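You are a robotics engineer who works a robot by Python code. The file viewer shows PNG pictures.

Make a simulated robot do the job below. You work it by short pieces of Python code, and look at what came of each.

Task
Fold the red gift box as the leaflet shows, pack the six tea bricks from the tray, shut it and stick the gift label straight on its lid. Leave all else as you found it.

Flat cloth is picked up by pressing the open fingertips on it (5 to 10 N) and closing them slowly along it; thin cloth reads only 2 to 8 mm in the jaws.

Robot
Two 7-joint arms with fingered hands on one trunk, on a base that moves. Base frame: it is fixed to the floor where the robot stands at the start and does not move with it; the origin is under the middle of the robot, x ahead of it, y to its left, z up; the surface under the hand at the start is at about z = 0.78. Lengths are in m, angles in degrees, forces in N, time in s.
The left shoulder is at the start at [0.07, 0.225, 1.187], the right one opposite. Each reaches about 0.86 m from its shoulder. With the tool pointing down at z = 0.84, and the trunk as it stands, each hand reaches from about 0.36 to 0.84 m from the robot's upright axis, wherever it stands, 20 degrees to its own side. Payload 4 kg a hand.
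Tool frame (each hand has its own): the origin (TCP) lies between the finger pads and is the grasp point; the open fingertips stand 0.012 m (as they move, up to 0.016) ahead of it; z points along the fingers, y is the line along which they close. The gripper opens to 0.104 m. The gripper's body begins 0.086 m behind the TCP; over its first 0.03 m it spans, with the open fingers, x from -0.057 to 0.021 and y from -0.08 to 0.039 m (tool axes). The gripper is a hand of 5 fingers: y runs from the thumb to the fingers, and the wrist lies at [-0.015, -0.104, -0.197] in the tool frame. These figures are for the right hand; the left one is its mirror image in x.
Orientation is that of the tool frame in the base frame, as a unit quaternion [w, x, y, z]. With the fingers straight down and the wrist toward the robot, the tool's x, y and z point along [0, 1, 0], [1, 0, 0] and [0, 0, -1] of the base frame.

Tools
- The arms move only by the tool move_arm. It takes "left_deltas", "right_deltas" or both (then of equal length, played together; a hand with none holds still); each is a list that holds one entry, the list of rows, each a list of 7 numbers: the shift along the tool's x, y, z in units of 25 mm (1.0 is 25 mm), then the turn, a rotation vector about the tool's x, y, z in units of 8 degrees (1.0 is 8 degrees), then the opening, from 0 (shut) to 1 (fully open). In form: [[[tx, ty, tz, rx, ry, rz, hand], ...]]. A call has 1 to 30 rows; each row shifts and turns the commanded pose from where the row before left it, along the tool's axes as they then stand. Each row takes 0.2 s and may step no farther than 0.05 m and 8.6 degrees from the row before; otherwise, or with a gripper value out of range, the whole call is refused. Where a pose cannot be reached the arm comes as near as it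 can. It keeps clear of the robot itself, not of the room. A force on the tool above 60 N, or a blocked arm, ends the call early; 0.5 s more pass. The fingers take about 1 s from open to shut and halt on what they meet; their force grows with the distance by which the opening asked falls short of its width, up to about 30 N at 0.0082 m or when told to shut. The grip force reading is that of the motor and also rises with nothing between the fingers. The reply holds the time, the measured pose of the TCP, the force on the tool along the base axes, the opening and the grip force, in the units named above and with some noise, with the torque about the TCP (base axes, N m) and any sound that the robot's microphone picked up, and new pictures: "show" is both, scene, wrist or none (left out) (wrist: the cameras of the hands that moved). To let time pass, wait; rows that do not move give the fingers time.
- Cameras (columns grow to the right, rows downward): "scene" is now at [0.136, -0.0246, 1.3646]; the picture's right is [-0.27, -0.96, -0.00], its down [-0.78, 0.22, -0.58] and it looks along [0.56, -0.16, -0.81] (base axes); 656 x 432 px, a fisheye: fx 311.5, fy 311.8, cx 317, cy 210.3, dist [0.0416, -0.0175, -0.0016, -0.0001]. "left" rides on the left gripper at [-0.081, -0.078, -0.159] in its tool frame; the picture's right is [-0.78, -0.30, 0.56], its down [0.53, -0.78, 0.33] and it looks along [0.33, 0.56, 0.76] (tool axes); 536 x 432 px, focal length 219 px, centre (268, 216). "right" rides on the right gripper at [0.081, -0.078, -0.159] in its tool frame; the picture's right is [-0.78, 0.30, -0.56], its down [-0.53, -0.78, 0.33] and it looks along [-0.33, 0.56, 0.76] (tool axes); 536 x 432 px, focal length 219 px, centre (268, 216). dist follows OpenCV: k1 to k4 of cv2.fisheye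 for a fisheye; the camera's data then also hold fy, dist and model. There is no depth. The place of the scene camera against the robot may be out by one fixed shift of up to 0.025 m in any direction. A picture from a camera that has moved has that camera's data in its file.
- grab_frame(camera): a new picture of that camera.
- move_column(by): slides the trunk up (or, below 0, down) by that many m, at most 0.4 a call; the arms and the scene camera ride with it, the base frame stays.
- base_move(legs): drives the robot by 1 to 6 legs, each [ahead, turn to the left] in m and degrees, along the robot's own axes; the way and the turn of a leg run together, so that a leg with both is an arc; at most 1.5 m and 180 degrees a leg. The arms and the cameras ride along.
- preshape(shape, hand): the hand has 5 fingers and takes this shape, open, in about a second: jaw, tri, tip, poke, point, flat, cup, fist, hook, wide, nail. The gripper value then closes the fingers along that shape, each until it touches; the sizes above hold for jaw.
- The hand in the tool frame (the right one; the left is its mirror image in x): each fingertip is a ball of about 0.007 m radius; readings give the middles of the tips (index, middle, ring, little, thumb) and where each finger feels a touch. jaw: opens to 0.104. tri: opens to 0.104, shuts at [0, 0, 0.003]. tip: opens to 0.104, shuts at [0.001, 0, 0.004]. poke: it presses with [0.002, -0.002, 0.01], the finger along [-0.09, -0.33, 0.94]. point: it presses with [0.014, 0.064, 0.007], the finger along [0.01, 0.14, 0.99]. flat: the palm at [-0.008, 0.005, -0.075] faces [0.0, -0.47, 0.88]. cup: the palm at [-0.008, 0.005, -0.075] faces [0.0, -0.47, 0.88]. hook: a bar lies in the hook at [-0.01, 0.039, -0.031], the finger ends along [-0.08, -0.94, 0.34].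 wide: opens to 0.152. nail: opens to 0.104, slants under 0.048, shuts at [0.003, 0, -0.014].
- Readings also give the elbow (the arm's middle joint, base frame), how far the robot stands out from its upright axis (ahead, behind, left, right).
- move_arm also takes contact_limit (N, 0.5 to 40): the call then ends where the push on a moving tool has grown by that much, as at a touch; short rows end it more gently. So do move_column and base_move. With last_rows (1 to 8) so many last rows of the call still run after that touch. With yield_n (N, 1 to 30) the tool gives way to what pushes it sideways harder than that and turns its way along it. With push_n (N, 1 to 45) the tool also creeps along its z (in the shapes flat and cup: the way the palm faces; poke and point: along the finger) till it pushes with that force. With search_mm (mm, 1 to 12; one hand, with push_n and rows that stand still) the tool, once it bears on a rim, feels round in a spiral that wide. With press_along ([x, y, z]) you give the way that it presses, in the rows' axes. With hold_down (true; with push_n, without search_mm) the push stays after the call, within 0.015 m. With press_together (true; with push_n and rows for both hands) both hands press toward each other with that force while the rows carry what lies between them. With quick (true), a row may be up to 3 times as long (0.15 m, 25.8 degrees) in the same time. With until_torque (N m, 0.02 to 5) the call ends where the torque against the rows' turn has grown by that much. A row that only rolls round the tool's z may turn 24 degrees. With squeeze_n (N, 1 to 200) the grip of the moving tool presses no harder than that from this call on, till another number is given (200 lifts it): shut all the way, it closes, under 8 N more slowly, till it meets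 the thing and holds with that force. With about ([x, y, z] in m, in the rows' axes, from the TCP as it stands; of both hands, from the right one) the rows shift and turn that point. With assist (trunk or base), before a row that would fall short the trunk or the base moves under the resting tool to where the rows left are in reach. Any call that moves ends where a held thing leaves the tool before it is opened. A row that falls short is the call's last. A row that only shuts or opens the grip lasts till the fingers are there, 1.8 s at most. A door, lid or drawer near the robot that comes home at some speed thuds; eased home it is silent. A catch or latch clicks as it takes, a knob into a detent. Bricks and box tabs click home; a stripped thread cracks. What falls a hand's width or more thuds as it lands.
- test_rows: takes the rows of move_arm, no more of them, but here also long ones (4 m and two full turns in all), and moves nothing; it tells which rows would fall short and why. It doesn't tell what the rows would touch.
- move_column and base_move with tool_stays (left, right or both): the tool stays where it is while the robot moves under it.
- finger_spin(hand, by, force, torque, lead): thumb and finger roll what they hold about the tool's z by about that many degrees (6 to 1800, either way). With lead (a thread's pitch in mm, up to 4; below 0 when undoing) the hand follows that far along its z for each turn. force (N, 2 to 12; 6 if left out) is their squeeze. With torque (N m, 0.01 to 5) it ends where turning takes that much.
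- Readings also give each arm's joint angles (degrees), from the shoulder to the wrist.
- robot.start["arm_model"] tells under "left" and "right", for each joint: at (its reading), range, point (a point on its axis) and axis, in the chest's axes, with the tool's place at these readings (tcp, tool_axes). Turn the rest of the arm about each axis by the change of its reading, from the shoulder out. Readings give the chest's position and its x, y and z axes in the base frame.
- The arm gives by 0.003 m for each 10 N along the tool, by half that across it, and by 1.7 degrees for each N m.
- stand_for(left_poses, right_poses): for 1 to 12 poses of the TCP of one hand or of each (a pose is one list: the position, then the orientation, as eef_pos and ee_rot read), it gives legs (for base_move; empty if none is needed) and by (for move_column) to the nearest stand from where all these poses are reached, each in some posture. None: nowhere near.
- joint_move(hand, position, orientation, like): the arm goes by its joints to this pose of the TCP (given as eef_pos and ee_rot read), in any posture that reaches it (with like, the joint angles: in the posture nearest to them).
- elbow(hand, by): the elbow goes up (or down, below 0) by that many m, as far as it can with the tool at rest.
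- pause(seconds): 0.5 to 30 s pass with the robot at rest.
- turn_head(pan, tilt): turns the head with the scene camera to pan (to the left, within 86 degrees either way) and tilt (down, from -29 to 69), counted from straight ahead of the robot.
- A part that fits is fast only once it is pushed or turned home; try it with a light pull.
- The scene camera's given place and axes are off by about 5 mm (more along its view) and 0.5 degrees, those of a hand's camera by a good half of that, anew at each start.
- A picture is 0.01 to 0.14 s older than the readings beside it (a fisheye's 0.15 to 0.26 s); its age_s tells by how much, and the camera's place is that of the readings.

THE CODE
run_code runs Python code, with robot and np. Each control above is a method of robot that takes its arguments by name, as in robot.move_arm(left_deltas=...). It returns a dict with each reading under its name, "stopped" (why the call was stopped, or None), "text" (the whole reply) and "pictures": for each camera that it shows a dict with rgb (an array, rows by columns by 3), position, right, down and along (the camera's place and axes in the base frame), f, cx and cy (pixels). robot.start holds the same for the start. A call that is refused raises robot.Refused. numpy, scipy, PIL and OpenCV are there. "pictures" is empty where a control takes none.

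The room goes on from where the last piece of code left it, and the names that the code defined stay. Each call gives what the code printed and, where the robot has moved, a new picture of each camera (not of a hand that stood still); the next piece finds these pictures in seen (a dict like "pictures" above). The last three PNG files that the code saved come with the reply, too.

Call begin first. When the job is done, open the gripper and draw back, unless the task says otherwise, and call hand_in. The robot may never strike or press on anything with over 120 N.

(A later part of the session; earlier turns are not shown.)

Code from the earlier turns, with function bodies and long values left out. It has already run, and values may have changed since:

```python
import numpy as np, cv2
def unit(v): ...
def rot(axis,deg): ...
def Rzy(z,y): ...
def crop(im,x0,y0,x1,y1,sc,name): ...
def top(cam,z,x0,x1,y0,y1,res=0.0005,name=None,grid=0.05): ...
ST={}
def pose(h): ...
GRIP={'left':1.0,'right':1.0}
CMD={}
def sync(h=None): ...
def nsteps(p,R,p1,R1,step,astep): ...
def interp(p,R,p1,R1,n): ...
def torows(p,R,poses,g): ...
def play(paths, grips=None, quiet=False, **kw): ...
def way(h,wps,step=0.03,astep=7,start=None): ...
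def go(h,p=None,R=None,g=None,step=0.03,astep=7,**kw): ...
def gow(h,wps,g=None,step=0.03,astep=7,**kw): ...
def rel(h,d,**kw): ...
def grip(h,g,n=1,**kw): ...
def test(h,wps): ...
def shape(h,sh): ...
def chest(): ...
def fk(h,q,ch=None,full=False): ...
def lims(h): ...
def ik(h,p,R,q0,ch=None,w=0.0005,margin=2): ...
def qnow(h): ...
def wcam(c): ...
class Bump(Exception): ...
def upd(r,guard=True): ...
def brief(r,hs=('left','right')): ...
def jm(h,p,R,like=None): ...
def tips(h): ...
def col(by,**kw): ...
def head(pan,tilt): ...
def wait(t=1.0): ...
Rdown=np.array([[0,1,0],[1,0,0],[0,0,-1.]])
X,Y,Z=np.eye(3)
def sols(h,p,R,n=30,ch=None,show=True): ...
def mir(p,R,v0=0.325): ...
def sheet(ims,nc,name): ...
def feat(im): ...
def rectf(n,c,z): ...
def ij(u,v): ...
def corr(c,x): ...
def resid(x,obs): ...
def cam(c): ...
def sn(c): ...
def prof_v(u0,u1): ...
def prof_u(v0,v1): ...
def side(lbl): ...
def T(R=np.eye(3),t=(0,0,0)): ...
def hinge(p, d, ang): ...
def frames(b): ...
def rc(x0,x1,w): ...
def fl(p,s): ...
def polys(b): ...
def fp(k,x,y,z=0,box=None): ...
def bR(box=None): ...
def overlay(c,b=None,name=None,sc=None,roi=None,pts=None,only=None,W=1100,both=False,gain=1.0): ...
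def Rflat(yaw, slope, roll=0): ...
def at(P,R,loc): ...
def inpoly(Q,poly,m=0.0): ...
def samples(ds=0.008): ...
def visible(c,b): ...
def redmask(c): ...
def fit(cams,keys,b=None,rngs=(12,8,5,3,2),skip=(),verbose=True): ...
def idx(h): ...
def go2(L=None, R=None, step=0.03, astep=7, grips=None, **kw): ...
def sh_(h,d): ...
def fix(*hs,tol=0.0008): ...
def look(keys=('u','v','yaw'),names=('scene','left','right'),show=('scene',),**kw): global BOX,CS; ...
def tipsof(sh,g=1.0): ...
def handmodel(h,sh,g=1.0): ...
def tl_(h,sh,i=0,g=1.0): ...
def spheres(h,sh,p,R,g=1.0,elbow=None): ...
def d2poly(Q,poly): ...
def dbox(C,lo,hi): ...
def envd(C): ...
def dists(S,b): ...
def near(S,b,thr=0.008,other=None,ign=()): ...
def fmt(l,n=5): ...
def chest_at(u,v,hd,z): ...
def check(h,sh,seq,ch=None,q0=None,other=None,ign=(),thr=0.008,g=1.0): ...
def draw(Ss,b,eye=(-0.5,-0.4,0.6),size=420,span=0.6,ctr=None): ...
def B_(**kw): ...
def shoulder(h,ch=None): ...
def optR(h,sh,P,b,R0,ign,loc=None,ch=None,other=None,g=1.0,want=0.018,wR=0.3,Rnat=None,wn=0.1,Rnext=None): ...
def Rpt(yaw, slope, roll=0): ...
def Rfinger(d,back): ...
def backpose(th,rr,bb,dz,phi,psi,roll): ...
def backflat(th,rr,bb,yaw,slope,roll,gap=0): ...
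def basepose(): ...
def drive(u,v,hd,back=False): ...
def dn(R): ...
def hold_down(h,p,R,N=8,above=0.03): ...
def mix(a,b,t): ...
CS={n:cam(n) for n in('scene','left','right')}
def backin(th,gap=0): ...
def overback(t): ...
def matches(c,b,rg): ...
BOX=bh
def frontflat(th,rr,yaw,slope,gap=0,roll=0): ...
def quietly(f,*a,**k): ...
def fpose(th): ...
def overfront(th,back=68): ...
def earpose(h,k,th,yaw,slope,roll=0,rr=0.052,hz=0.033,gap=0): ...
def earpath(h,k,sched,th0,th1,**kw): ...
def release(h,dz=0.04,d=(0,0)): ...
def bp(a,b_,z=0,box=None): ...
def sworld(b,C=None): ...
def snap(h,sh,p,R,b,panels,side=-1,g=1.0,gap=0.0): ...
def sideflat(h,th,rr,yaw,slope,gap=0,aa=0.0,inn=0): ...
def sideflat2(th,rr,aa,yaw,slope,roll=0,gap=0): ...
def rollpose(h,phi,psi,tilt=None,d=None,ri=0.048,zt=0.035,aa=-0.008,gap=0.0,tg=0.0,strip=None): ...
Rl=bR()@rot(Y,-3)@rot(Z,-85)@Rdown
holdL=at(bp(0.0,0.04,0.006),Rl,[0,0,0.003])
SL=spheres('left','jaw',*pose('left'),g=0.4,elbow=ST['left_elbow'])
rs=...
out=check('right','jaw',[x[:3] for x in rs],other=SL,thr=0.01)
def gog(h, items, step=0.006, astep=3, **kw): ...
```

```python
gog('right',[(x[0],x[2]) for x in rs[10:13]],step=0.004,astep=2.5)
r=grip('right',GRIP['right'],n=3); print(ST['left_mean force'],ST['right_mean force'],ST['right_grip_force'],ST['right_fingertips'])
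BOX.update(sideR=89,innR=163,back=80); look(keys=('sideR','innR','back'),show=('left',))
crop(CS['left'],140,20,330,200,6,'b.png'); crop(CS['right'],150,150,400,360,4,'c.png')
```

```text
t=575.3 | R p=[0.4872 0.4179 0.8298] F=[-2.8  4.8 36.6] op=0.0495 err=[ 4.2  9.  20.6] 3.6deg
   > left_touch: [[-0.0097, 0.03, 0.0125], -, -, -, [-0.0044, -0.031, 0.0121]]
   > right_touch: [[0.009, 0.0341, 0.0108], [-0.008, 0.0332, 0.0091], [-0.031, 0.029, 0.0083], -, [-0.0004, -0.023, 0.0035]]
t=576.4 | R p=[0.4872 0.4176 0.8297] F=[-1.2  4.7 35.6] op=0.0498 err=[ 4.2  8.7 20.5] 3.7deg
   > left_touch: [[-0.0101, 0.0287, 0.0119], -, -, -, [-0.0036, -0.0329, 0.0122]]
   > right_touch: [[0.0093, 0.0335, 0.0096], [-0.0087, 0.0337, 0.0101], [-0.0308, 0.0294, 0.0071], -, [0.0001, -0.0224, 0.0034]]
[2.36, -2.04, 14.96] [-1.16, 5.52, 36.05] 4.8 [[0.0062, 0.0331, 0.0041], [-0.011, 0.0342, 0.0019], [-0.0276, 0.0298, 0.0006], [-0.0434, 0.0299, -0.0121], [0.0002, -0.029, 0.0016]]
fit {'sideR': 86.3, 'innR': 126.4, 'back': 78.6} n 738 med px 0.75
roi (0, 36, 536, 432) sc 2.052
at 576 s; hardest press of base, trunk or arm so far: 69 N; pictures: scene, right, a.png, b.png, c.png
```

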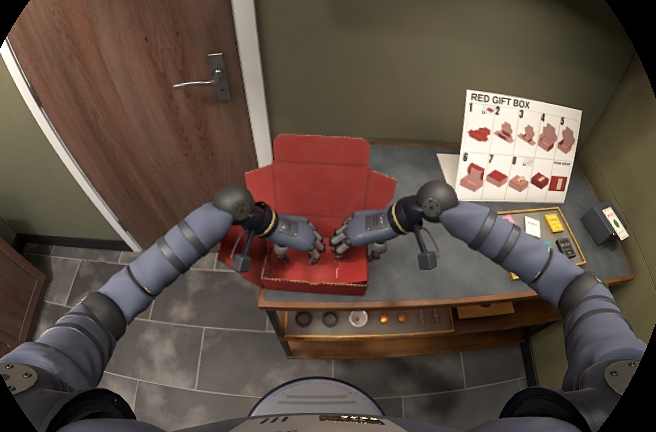

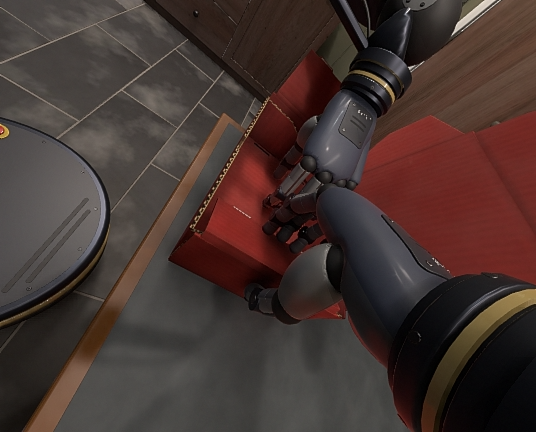

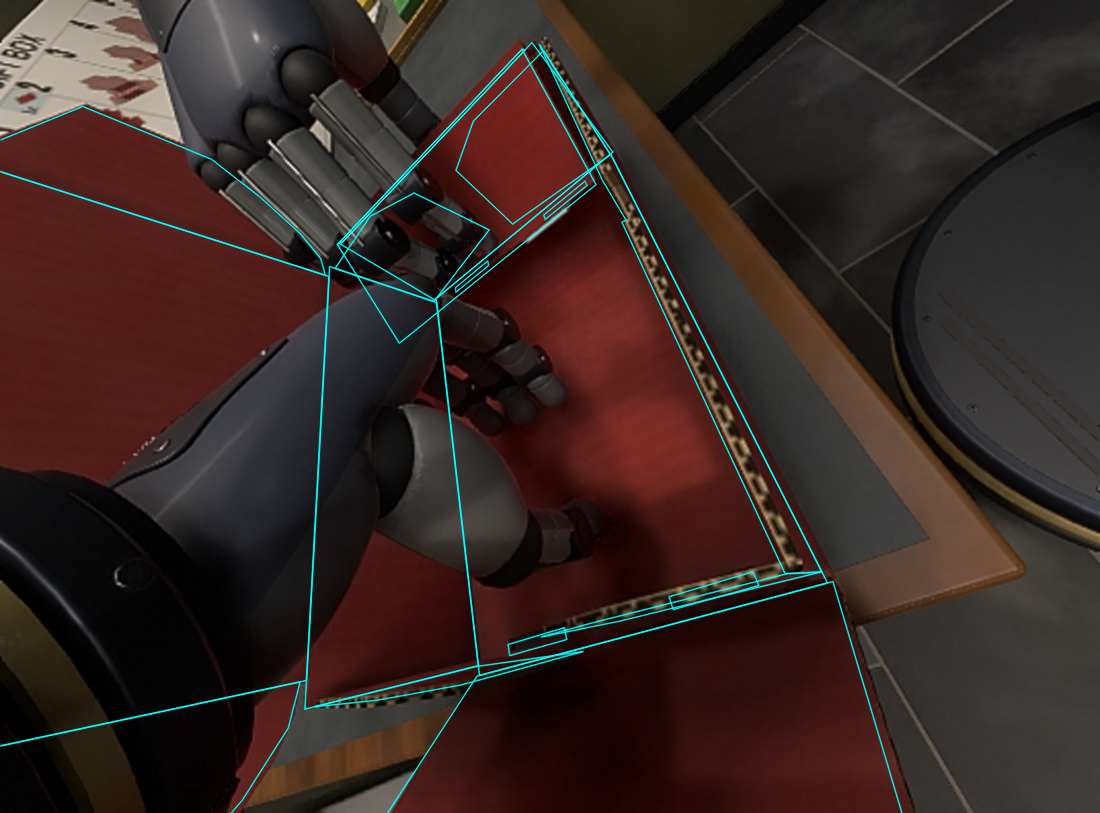

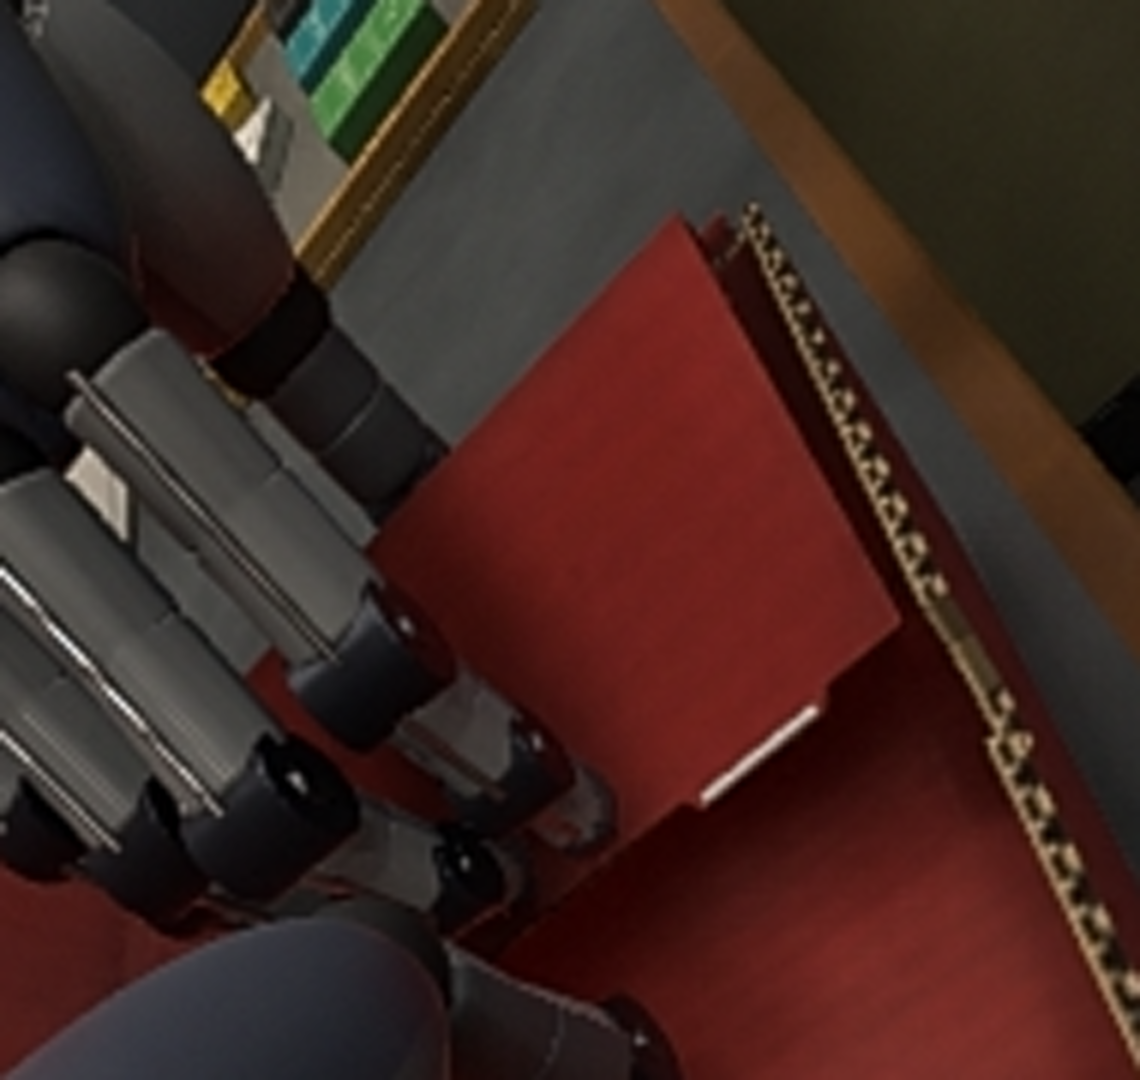

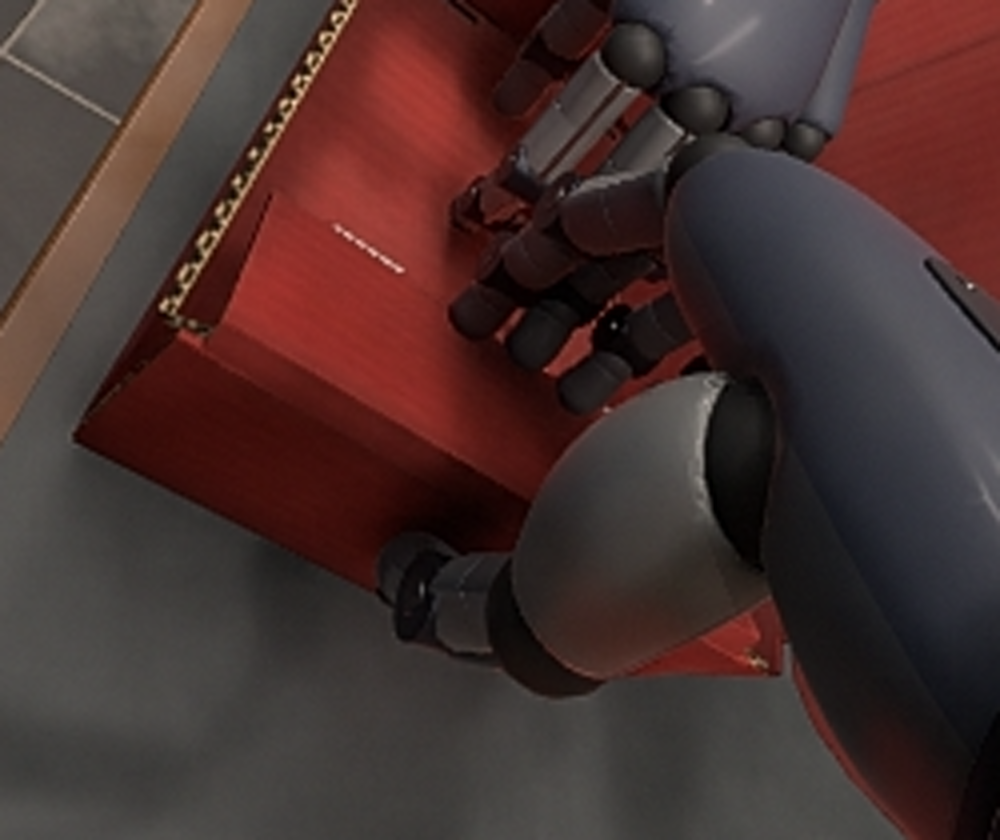

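```python
import inspect
for i,r_ in enumerate(rs): print(i,r_[0][0],r_[1]['sideR'],r_[1]['innR'],round(r_[2],2),round(r_[3],1))
print(GRIP)
gog('right',[(rs[11][0],0.3),(rs[10][0],0.38),(rs[9][0],0.47)],step=0.008,astep=4)
print(ST['text'])
CS={n:cam(n) for n in('scene','left','right')}
for n,f in zip(CS,'abc'): overlay(CS[n],name=f+'.png',both=True,W=700)
```

```text
0 [0.4737 0.2897 0.8405] 58 0 0.69 58
1 [0.4767 0.3289 0.863 ] 70 8 0.69 58
2 [0.4794 0.3631 0.8702] 82 18 0.69 58
3 [0.4816 0.391  0.8677] 90 30 0.69 58
4 [0.4825 0.4026 0.862 ] 90 45 0.69 57
5 [0.4832 0.4118 0.8541] 90 60 0.69 54.9
6 [0.4835 0.4161 0.8489] 90 75 0.65 46.0
7 [0.4837 0.4189 0.8428] 90 90 0.6 36.9
8 [0.4838 0.4202 0.8364] 90 105 0.54 27.6
9 [0.4838 0.4197 0.8299] 90 120 0.47 18.0
10 [0.4836 0.4176 0.8228] 90 135 0.4 9.8
11 [0.4833 0.4138 0.8152] 90 150 0.32 5.1
12 [0.4829 0.4089 0.8092] 90 165 0.21 0.6
13 [0.4825 0.403  0.8047] 90 180 0.1 -1.1
{'left': 0.4, 'right': 0.21218449707509832}
t=578.2 | R p=[0.4859 0.4182 0.8306] F=[-0.1 -2.3  2.6] op=0.0501 err=[ 2.1 -1.6  0.7] 0.6deg
   > left_touch: [[-0.0088, 0.028, 0.0117], -, -, -, [-0.005, -0.0336, 0.0117]]
   > right_touch: [[0.0056, 0.0284, 0.008], -, -, -, [-0.0013, -0.0276, 0.0053]]
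t: 578.2
left_eef_pos: [0.6204, 0.3986, 0.7943]
left_ee_rot: [0.006, 0.992, -0.122, 0.026]
left_force: [-0.9, 1.2, 15.8]
left_still pressing with: 16
left_torque: [0.03, 0.12, -0.08]
left_opening: 0.0421
left_grip_force: 0.1
left_shape: jaw
left_fingertips: [[-0.0054, 0.0273, 0.0048], [0.0108, 0.0281, 0.0036], [0.0267, 0.0291, -0.0003], [0.043, 0.0302, -0.0119], [-0.0002, -0.0299, 0.0033]]
left_touch: [[-0.0088, 0.028, 0.0117], -, -, -, [-0.005, -0.0336, 0.0117]]
left_joint angles: [32.2, 27.0, -50.2, 95.2, 65.7, -67.8, -47.3]
left_elbow: [0.4897, 0.7654, 0.9699]
right_eef_pos: [0.5751, 0.2832, 0.8306]
right_ee_rot: [0.027, 0.165, 0.974, 0.15]
right_force: [-0.7, -2.2, 2.6]
right_torque: [-0.05, 0.03, -0.03]
right_opening: 0.0501
right_grip_force: 0.0
right_shape: jaw
right_fingertips: [[0.0062, 0.0319, 0.0034], [-0.0101, 0.0329, 0.0032], [-0.0276, 0.0298, 0.0006], [-0.0434, 0.0299, -0.0121], [-0.0008, -0.0326, 0.0029]]
right_touch: [[0.0056, 0.0284, 0.008], -, -, -, [-0.0013, -0.0276, 0.0053]]
right_joint angles: [31.9, 44.4, -53.2, 100.1, -84.2, 50.4, 120.5]
right_elbow: [0.2608, -0.0087, 1.0145]
right joints allow a turn about the tool's z of: [30.0, -260.0]
trunk travel left (down, up): [-0.715, 0.225]
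robot x, y, heading: [0.167, 0.4741, -14.2]
stands out: [0.517, 0.27, 0.44, 0.525]
chest position: [0.164, 0.4764, 1.2193]
chest axes: [[0.9687, -0.2482, 0.0017], [0.2482, 0.9687, 0.0004], [-0.0018, 0.0001, 1.0]]
head pan, tilt: [0.0, 53.1]
hardest press of base, trunk or arm so far: 69 N
stops so far: 4
roi (195, 113, 416, 316) sc 3.167
roi (0, 35, 536, 432) sc 1.306
roi (144, 68, 536, 388) sc 1.786
at 578 s; hardest press of base, trunk or arm so far: 69 N; pictures: scene, right, a.png, b.png, c.png
```

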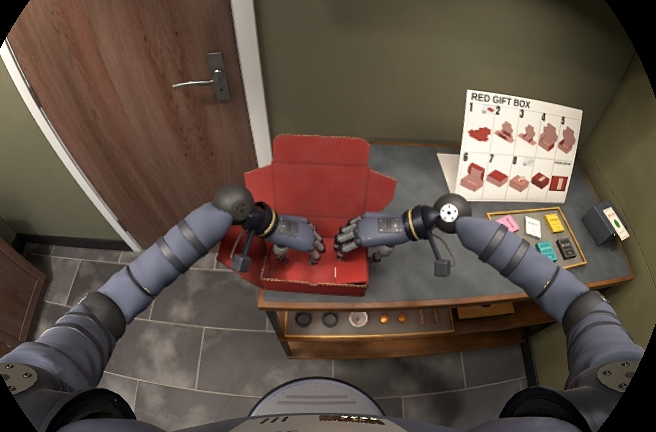

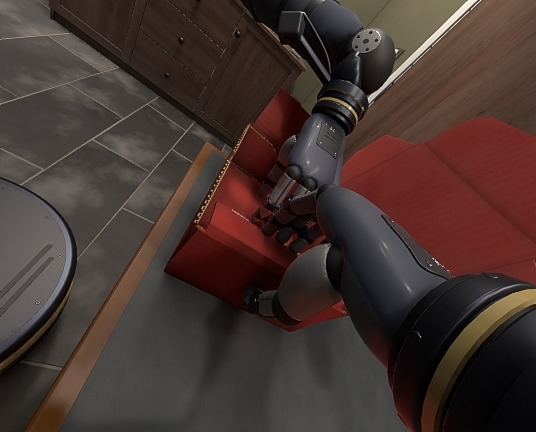

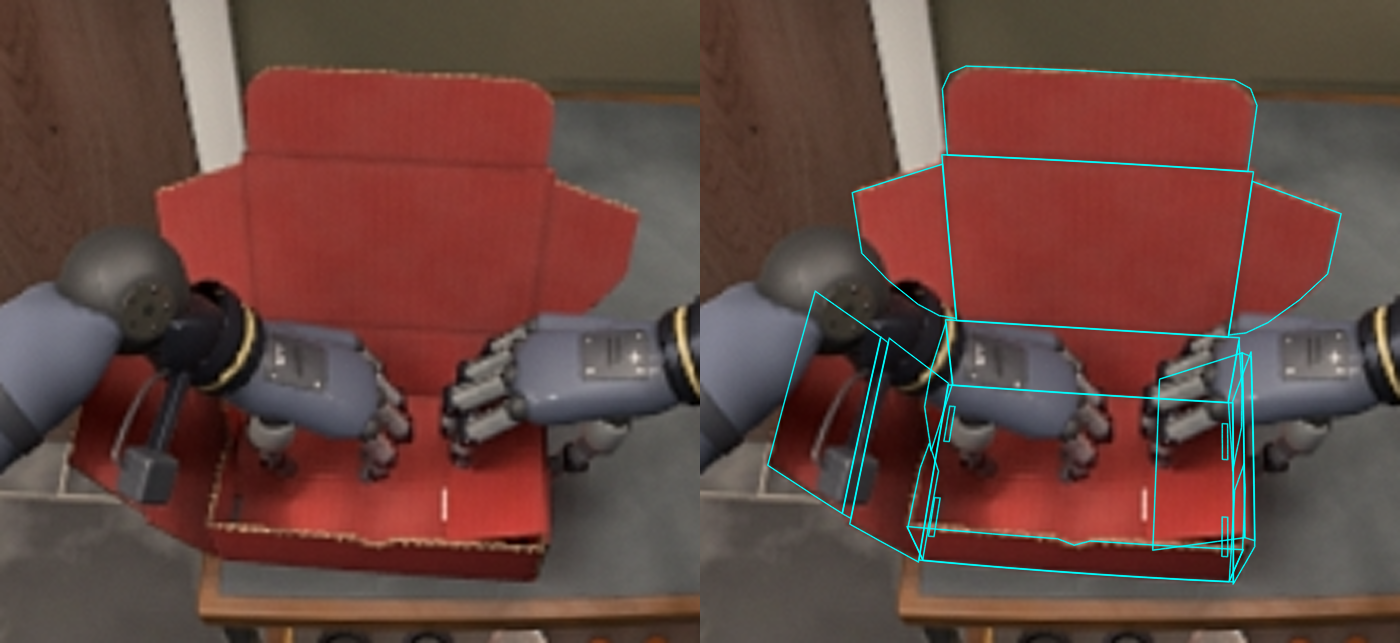

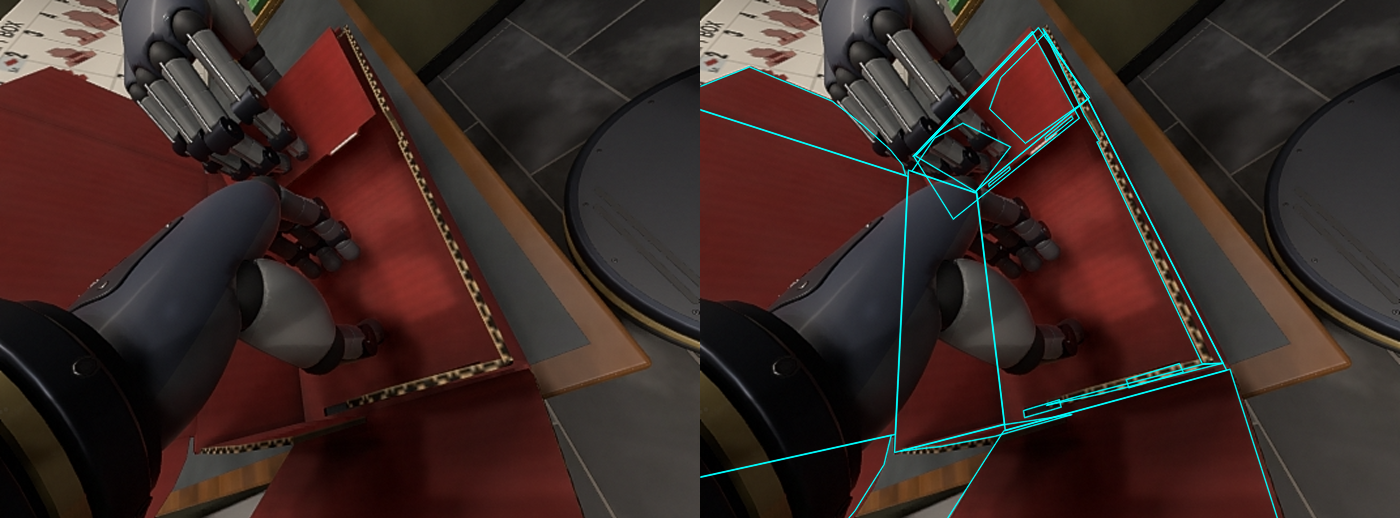

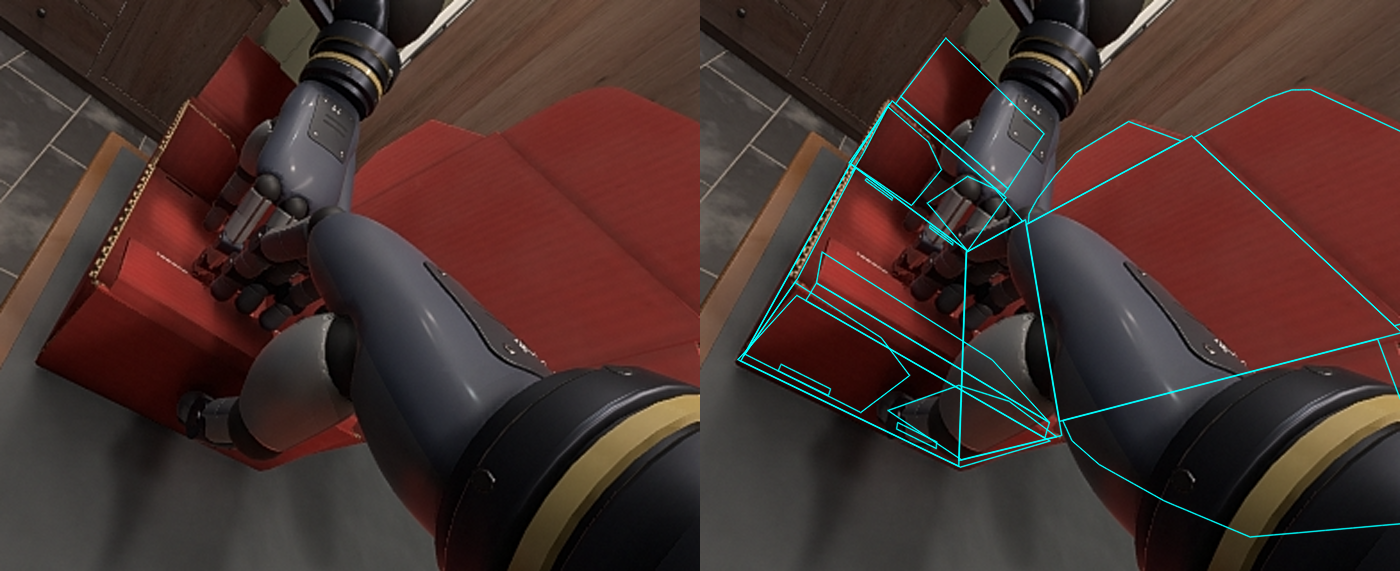

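```python
def ft(h,label=''):
    p,R=pose(h); F=np.array(ST[h+'_force']); M=np.array(ST[h+'_torque'])
    r0=np.cross(F,M)/max(F@F,1e-6)
    bl=lambda P:(np.linalg.inv(frames(BOX)['base'])@np.r_[P,1])[:3]
    print(label,'F',np.round(F,1),'M',np.round(M,2),'line pt(box)',bl(p+r0),'tcp(box)',bl(p),'op',ST[h+'_opening'],ST[h+'_grip_force'],'touch',ST.get(h+'_touch'))
def tobox(P,b=None): 
    P=np.atleast_2d(P); M=np.linalg.inv(frames(b or BOX)['base']); return P@M[:3,:3].T+M[:3,3]
print(tobox(tips('right')))
p0,R0=CMD['right']; pics=[CS]
for d in (0.002,0.004,0.006,0.008):
    play({'right':[(p0-[0,0,d],R0)]*4},quiet=True); ft('right',str(d))
    if ST['right_force'][2]>16: break
CS={n:cam(n) for n in('scene','left','right')}
print(tobox(tips('right')))
print(fmt(near(spheres('right','jaw',*pose('right'),0.47),B_(innR=120,sideR=90),0.012),12))
ims=[]
for n,roi in (('left',(170,35,350,215)),('right',(150,180,370,400))):
    for C in (pics[0],CS):
        x0,y0,x1,y1=roi; ims.append(cv2.resize(np.clip(C[n]['rgb'][y0:y1,x0:x1]*1.5,0,255).astype(np.uint8),(640,640),interpolation=cv2.INTER_CUBIC))
sheet(ims,2,'a.png')
```

```text
[[-0.0118 -0.0565  0.056 ]
 [ 0.0045 -0.0557  0.0565]
 [ 0.0219 -0.0596  0.0581]
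 [ 0.0377 -0.0634  0.0703]
 [-0.0051 -0.1182  0.037 ]]
0.002 F [-0.5 -4.2  3.4] M [-0.09 -0.05  0.03] line pt(box) [-0.0032 -0.0977  0.0362] tcp(box) [-0.0059 -0.0881  0.0481] op 0.049 0.0 touch [[0.0064, 0.0268, 0.0084], [-0.0121, 0.0273, 0.0109], None, None, [-0.0005, -0.0261, 0.0038]]
0.004 F [-0.2 -4.7  4.3] M [-0.03 -0.01  0.03] line pt(box) [-0.0072 -0.0919  0.0434] tcp(box) [-0.0048 -0.0888  0.0467] op 0.0486 0.1 touch [[0.0055, 0.0271, 0.0083], [-0.0135, 0.0291, 0.01], None, None, [0.0005, -0.0255, 0.0044]]
0.006 F [-1.3 -4.3  5. ] M [-0.09 -0.01  0.04] line pt(box) [-0.0061 -0.0987  0.0372] tcp(box) [-0.0044 -0.0897  0.0454] op 0.0485 0.1 touch [[0.0062, 0.0276, 0.0076], [-0.0125, 0.0292, 0.0096], None, None, [0.0001, -0.0238, 0.0037]]
0.008 F [-0.8 -7.   6.8] M [-0.08 -0.02  0.02] line pt(box) [-0.0045 -0.0949  0.0399] tcp(box) [-0.0048 -0.0896  0.0454] op 0.0478 0.1 touch [None, [-0.0133, 0.0282, 0.0102], None, None, [0.0001, -0.0249, 0.0047]]
[[-0.0109 -0.0581  0.0518]
 [ 0.007  -0.0586  0.0513]
 [ 0.0229 -0.0612  0.0539]
 [ 0.0387 -0.065   0.0661]
 [-0.0052 -0.1179  0.0346]]
innR/middle3:-5 innR/index3:-5 innR/ring3:-1 earFR/thumb3:3 sideR/thumb3:3 innR/little3:9 innR/index2:11 earBR/thumb3:12
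at 583 s; hardest press of base, trunk or arm so far: 69 N; pictures: scene, right, a.png
```

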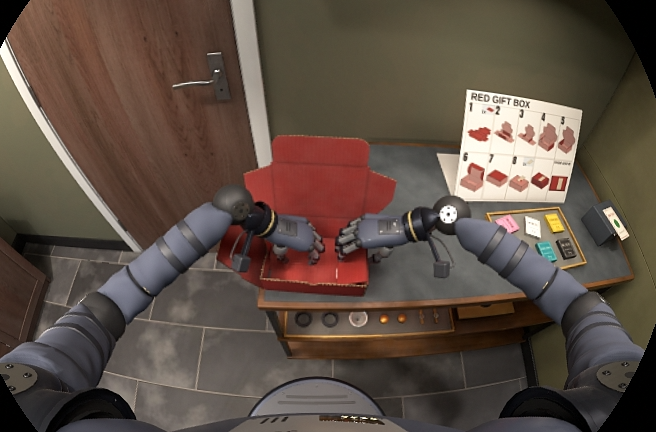

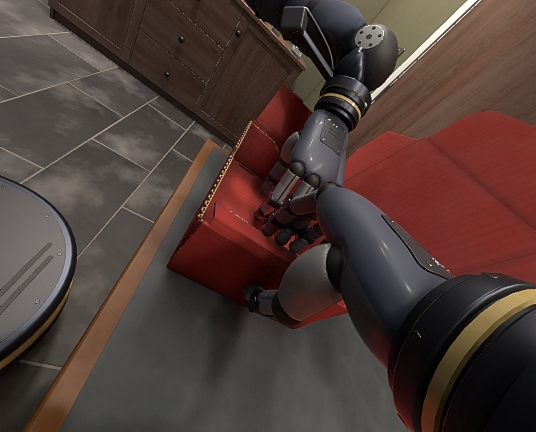

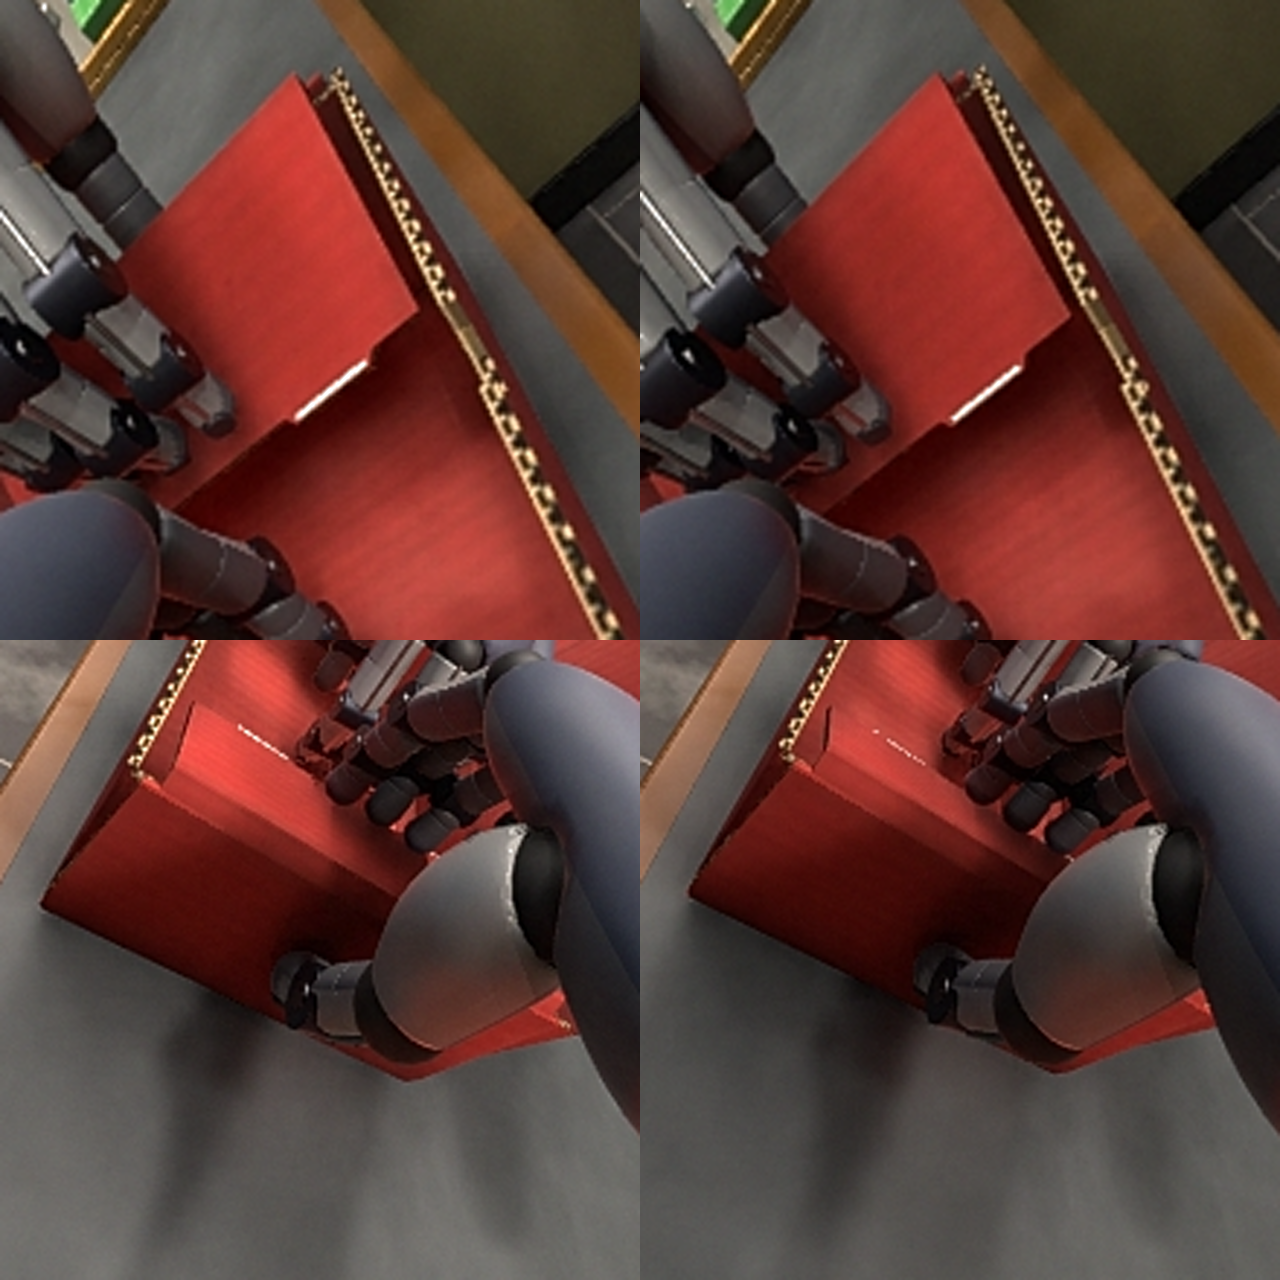

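```python
def rp(h,psi,tilt,ri=0.048,off=0.0,phi=91):
    n='L' if h=='left' else 'R'; sg=1 if h=='left' else -1
    b=B_(**{'side'+n:phi,'inn'+n:psi}); out=bR()@(sg*Y); t=np.radians(tilt)
    Fp=fp('inn'+n,ri,sg*0.008,-0.0085,b); y=-out*np.cos(t)+Z*np.sin(t); z=-out*np.sin(t)-Z*np.cos(t); R=Rzy(z,y)
    bF=sg*tobox(Fp)[0,1]; d=(0.118+off-bF)/np.cos(t); g=float(np.clip((d-0.015)/0.104,0,1))
    return (Fp-y*(0.007+0.052*g)-z*0.004,R),g
for psi in (122,127,132,137,142):
    ps,g=rp('right',psi,17,off=0.001); print(psi,tobox(ps[0]),round(g*0.104,4))
    gog('right',[(ps,g),(ps,g),(ps,g),(ps,g)],step=0.003,quiet=True); ft('right',str(psi)); print('   tips',tobox(tips('right'))[[1,4]].ravel(),'L',np.round(ST['left_force'],1))
    if np.linalg.norm(ST['right_force'])>14: break
look(keys=None,show=('left','right'))
```

```text
122 [[-0.008  -0.0876  0.0464]] 0.0521
122 F [ 0.2 -2.2 -1. ] M [ 0.02 -0.03 -0.01] line pt(box) [-0.006  -0.0912  0.0518] tcp(box) [-0.0055 -0.0886  0.0461] op 0.0502 0.0 touch [[0.0066, 0.0294, 0.0079], None, None, None, [-0.0009, -0.0248, 0.0036]]
   tips [ 0.0054 -0.0563  0.0525 -0.0047 -0.1177  0.0349] L [-1.8  1.4 16.1]
127 [[-0.008  -0.0885  0.0425]] 0.0503
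127 F [-0.7 -3.   2.6] M [-0.06  0.   -0.01] line pt(box) [-0.0025 -0.0999  0.0332] tcp(box) [-0.0045 -0.0894  0.0451] op 0.0498 0.1 touch [[0.0059, 0.0283, 0.0078], [-0.0111, 0.0269, 0.0074], None, None, [-0.0005, -0.0255, 0.0041]]
   tips [ 0.0065 -0.0583  0.051  -0.0052 -0.1183  0.0339] L [-1.5  1.  17. ]
132 [[-0.008  -0.0895  0.0388]] 0.0482
132 F [ 0.1 -0.7  2.9] M [ 0.09 -0.05 -0.01] line pt(box) [ 0.0106 -0.0601  0.0481] tcp(box) [-0.0043 -0.0892  0.0418] op 0.0474 0.1 touch [[0.0058, 0.026, 0.0073], [-0.0118, 0.0272, 0.008], None, None, [-0.0003, -0.0252, 0.0051]]
   tips [ 0.0072 -0.0586  0.0471 -0.0042 -0.1188  0.0295] L [ 0.  -0.8 17.2]
137 [[-0.008  -0.0906  0.0354]] 0.0458
137 F [ 0.3 -0.3  6.9] M [ 0.07 -0.01 -0.01] line pt(box) [-0.0043 -0.0794  0.0399] tcp(box) [-0.0057 -0.089   0.0395] op 0.0461 0.1 touch [[0.0059, 0.0265, 0.0065], [-0.0119, 0.027, 0.008], None, None, [0.0002, -0.0251, 0.0056]]
   tips [ 0.0057 -0.0594  0.0443 -0.0061 -0.1181  0.0271] L [-0.8  0.1 15.2]
142 [[-0.008  -0.092   0.0322]] 0.043
142 F [-0.3 -0.2  9.2] M [ 0.14 -0.06  0.  ] line pt(box) [ 0.0004 -0.0759  0.0377] tcp(box) [-0.0046 -0.0914  0.0372] op 0.0456 5.0 touch [[0.0063, 0.0264, 0.0066], [-0.0119, 0.0266, 0.0085], [-0.0277, 0.0236, 0.0026], None, [-0.0001, -0.0231, 0.0039]]
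   tips [ 0.0066 -0.0603  0.0429 -0.0053 -0.1176  0.0259] L [ 1.2 -0.1 16.8]
roi (0, 34, 536, 432) sc 2.052
roi (151, 60, 536, 379) sc 2.857
at 589 s; hardest press of base, trunk or arm so far: 69 N; pictures: scene, right, a.png, b.png
```

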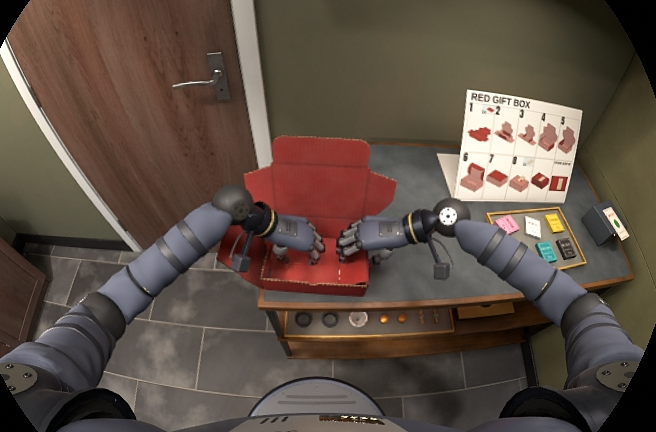

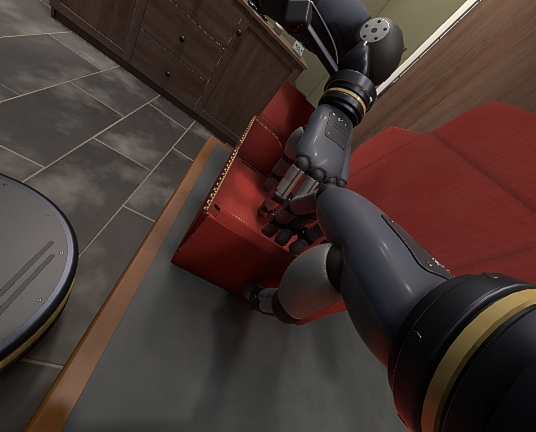

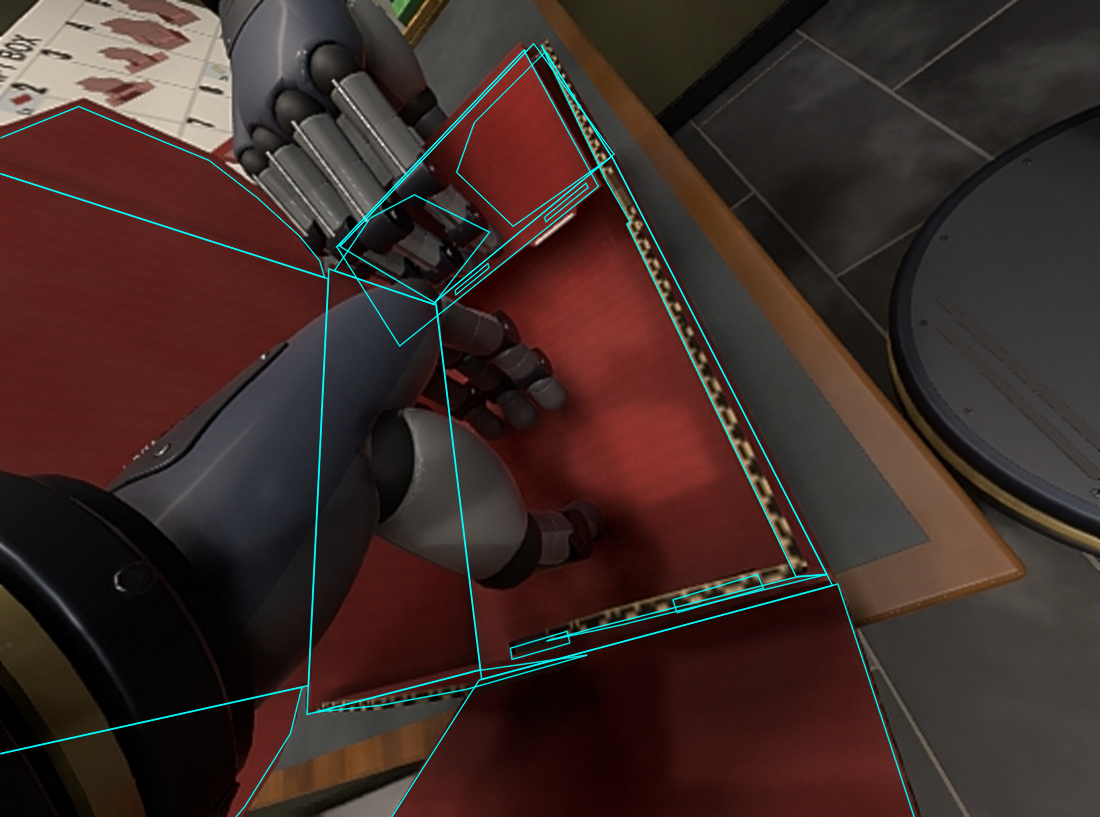

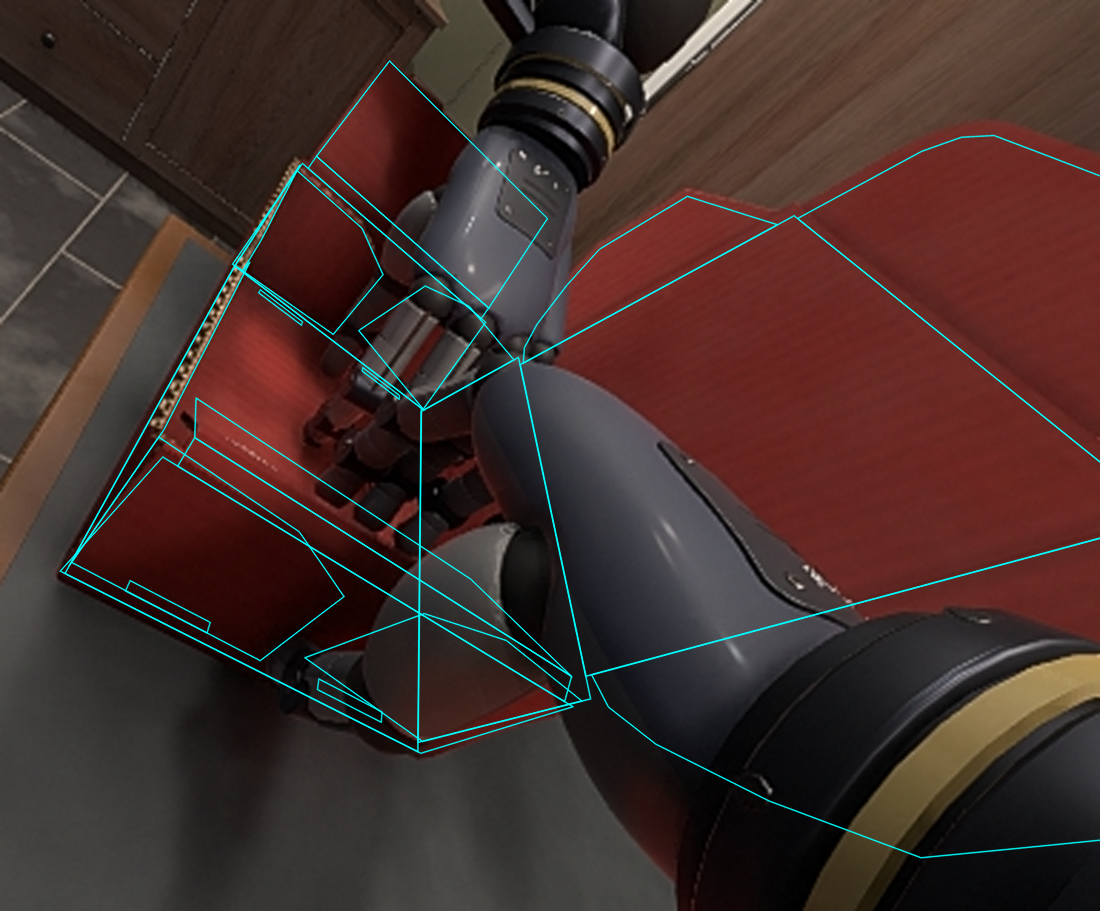

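```python
for psi in (142,147,152,157):
    ps,g=rp('right',psi,17,off=0.001); print(psi,tobox(ps[0]),round(g*0.104,4))
    gog('right',[(ps,g),(ps,g),(ps,g),(ps,g)],step=0.003,quiet=True,squeeze_n=200); ft('right',str(psi)); print('   tips',tobox(tips('right'))[[1,4]].ravel(),'L',np.round(ST['left_force'],1))
    for l in ST['text'].split('\n'):
        if 'sound' in l or 'heard' in l or 'squeeze' in l: print('>>',l)
    if np.linalg.norm(ST['right_force'])>16: break
look(keys=None,show=('left','right'))
```

```text
142 [[-0.008  -0.092   0.0322]] 0.043
142 F [-0.4 -0.9  8.7] M [ 0.13 -0.07  0.04] line pt(box) [ 0.0015 -0.0757  0.039 ] tcp(box) [-0.0047 -0.0913  0.0371] op 0.0456 4.8 touch [[0.0067, 0.0265, 0.0061], [-0.0116, 0.0268, 0.0083], [-0.0265, 0.0243, 0.0037], None, [0.0007, -0.0238, 0.0042]]
   tips [ 0.0065 -0.0602  0.0429 -0.0053 -0.1175  0.0258] L [ 1.1  0.2 15.5]
147 [[-0.008  -0.0934  0.0294]] 0.0399
147 F [-0.8  0.5 13.3] M [ 0.18 -0.09  0.08] line pt(box) [ 0.0008 -0.0773  0.0368] tcp(box) [-0.0049 -0.0914  0.037 ] op 0.0449 5.3 touch [[0.0066, 0.026, 0.0055], [-0.0119, 0.0278, 0.0095], [-0.0267, 0.0245, 0.002], None, [0.0003, -0.0225, 0.0049]]
   tips [ 0.0061 -0.0602  0.0428 -0.0048 -0.1166  0.0258] L [ 0.8  0.1 14.5]
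152 [[-0.008  -0.095   0.0268]] 0.0366
152 F [-1.   2.4 16.1] M [ 0.36 -0.09  0.04] line pt(box) [-0.0013 -0.0694  0.0335] tcp(box) [-0.0055 -0.092   0.0365] op 0.045 4.8 touch [[0.0054, 0.0267, 0.0068], [-0.0121, 0.0281, 0.0083], [-0.0272, 0.025, 0.0034], None, [-0.0001, -0.0218, 0.004]]
   tips [ 0.0056 -0.0609  0.0425 -0.0054 -0.1172  0.0251] L [ 0.4 -0.5 16.9]
roi (0, 35, 536, 432) sc 2.052
roi (152, 59, 536, 371) sc 2.865
at 593 s; hardest press of base, trunk or arm so far: 69 N; pictures: scene, a.png, b.png
```

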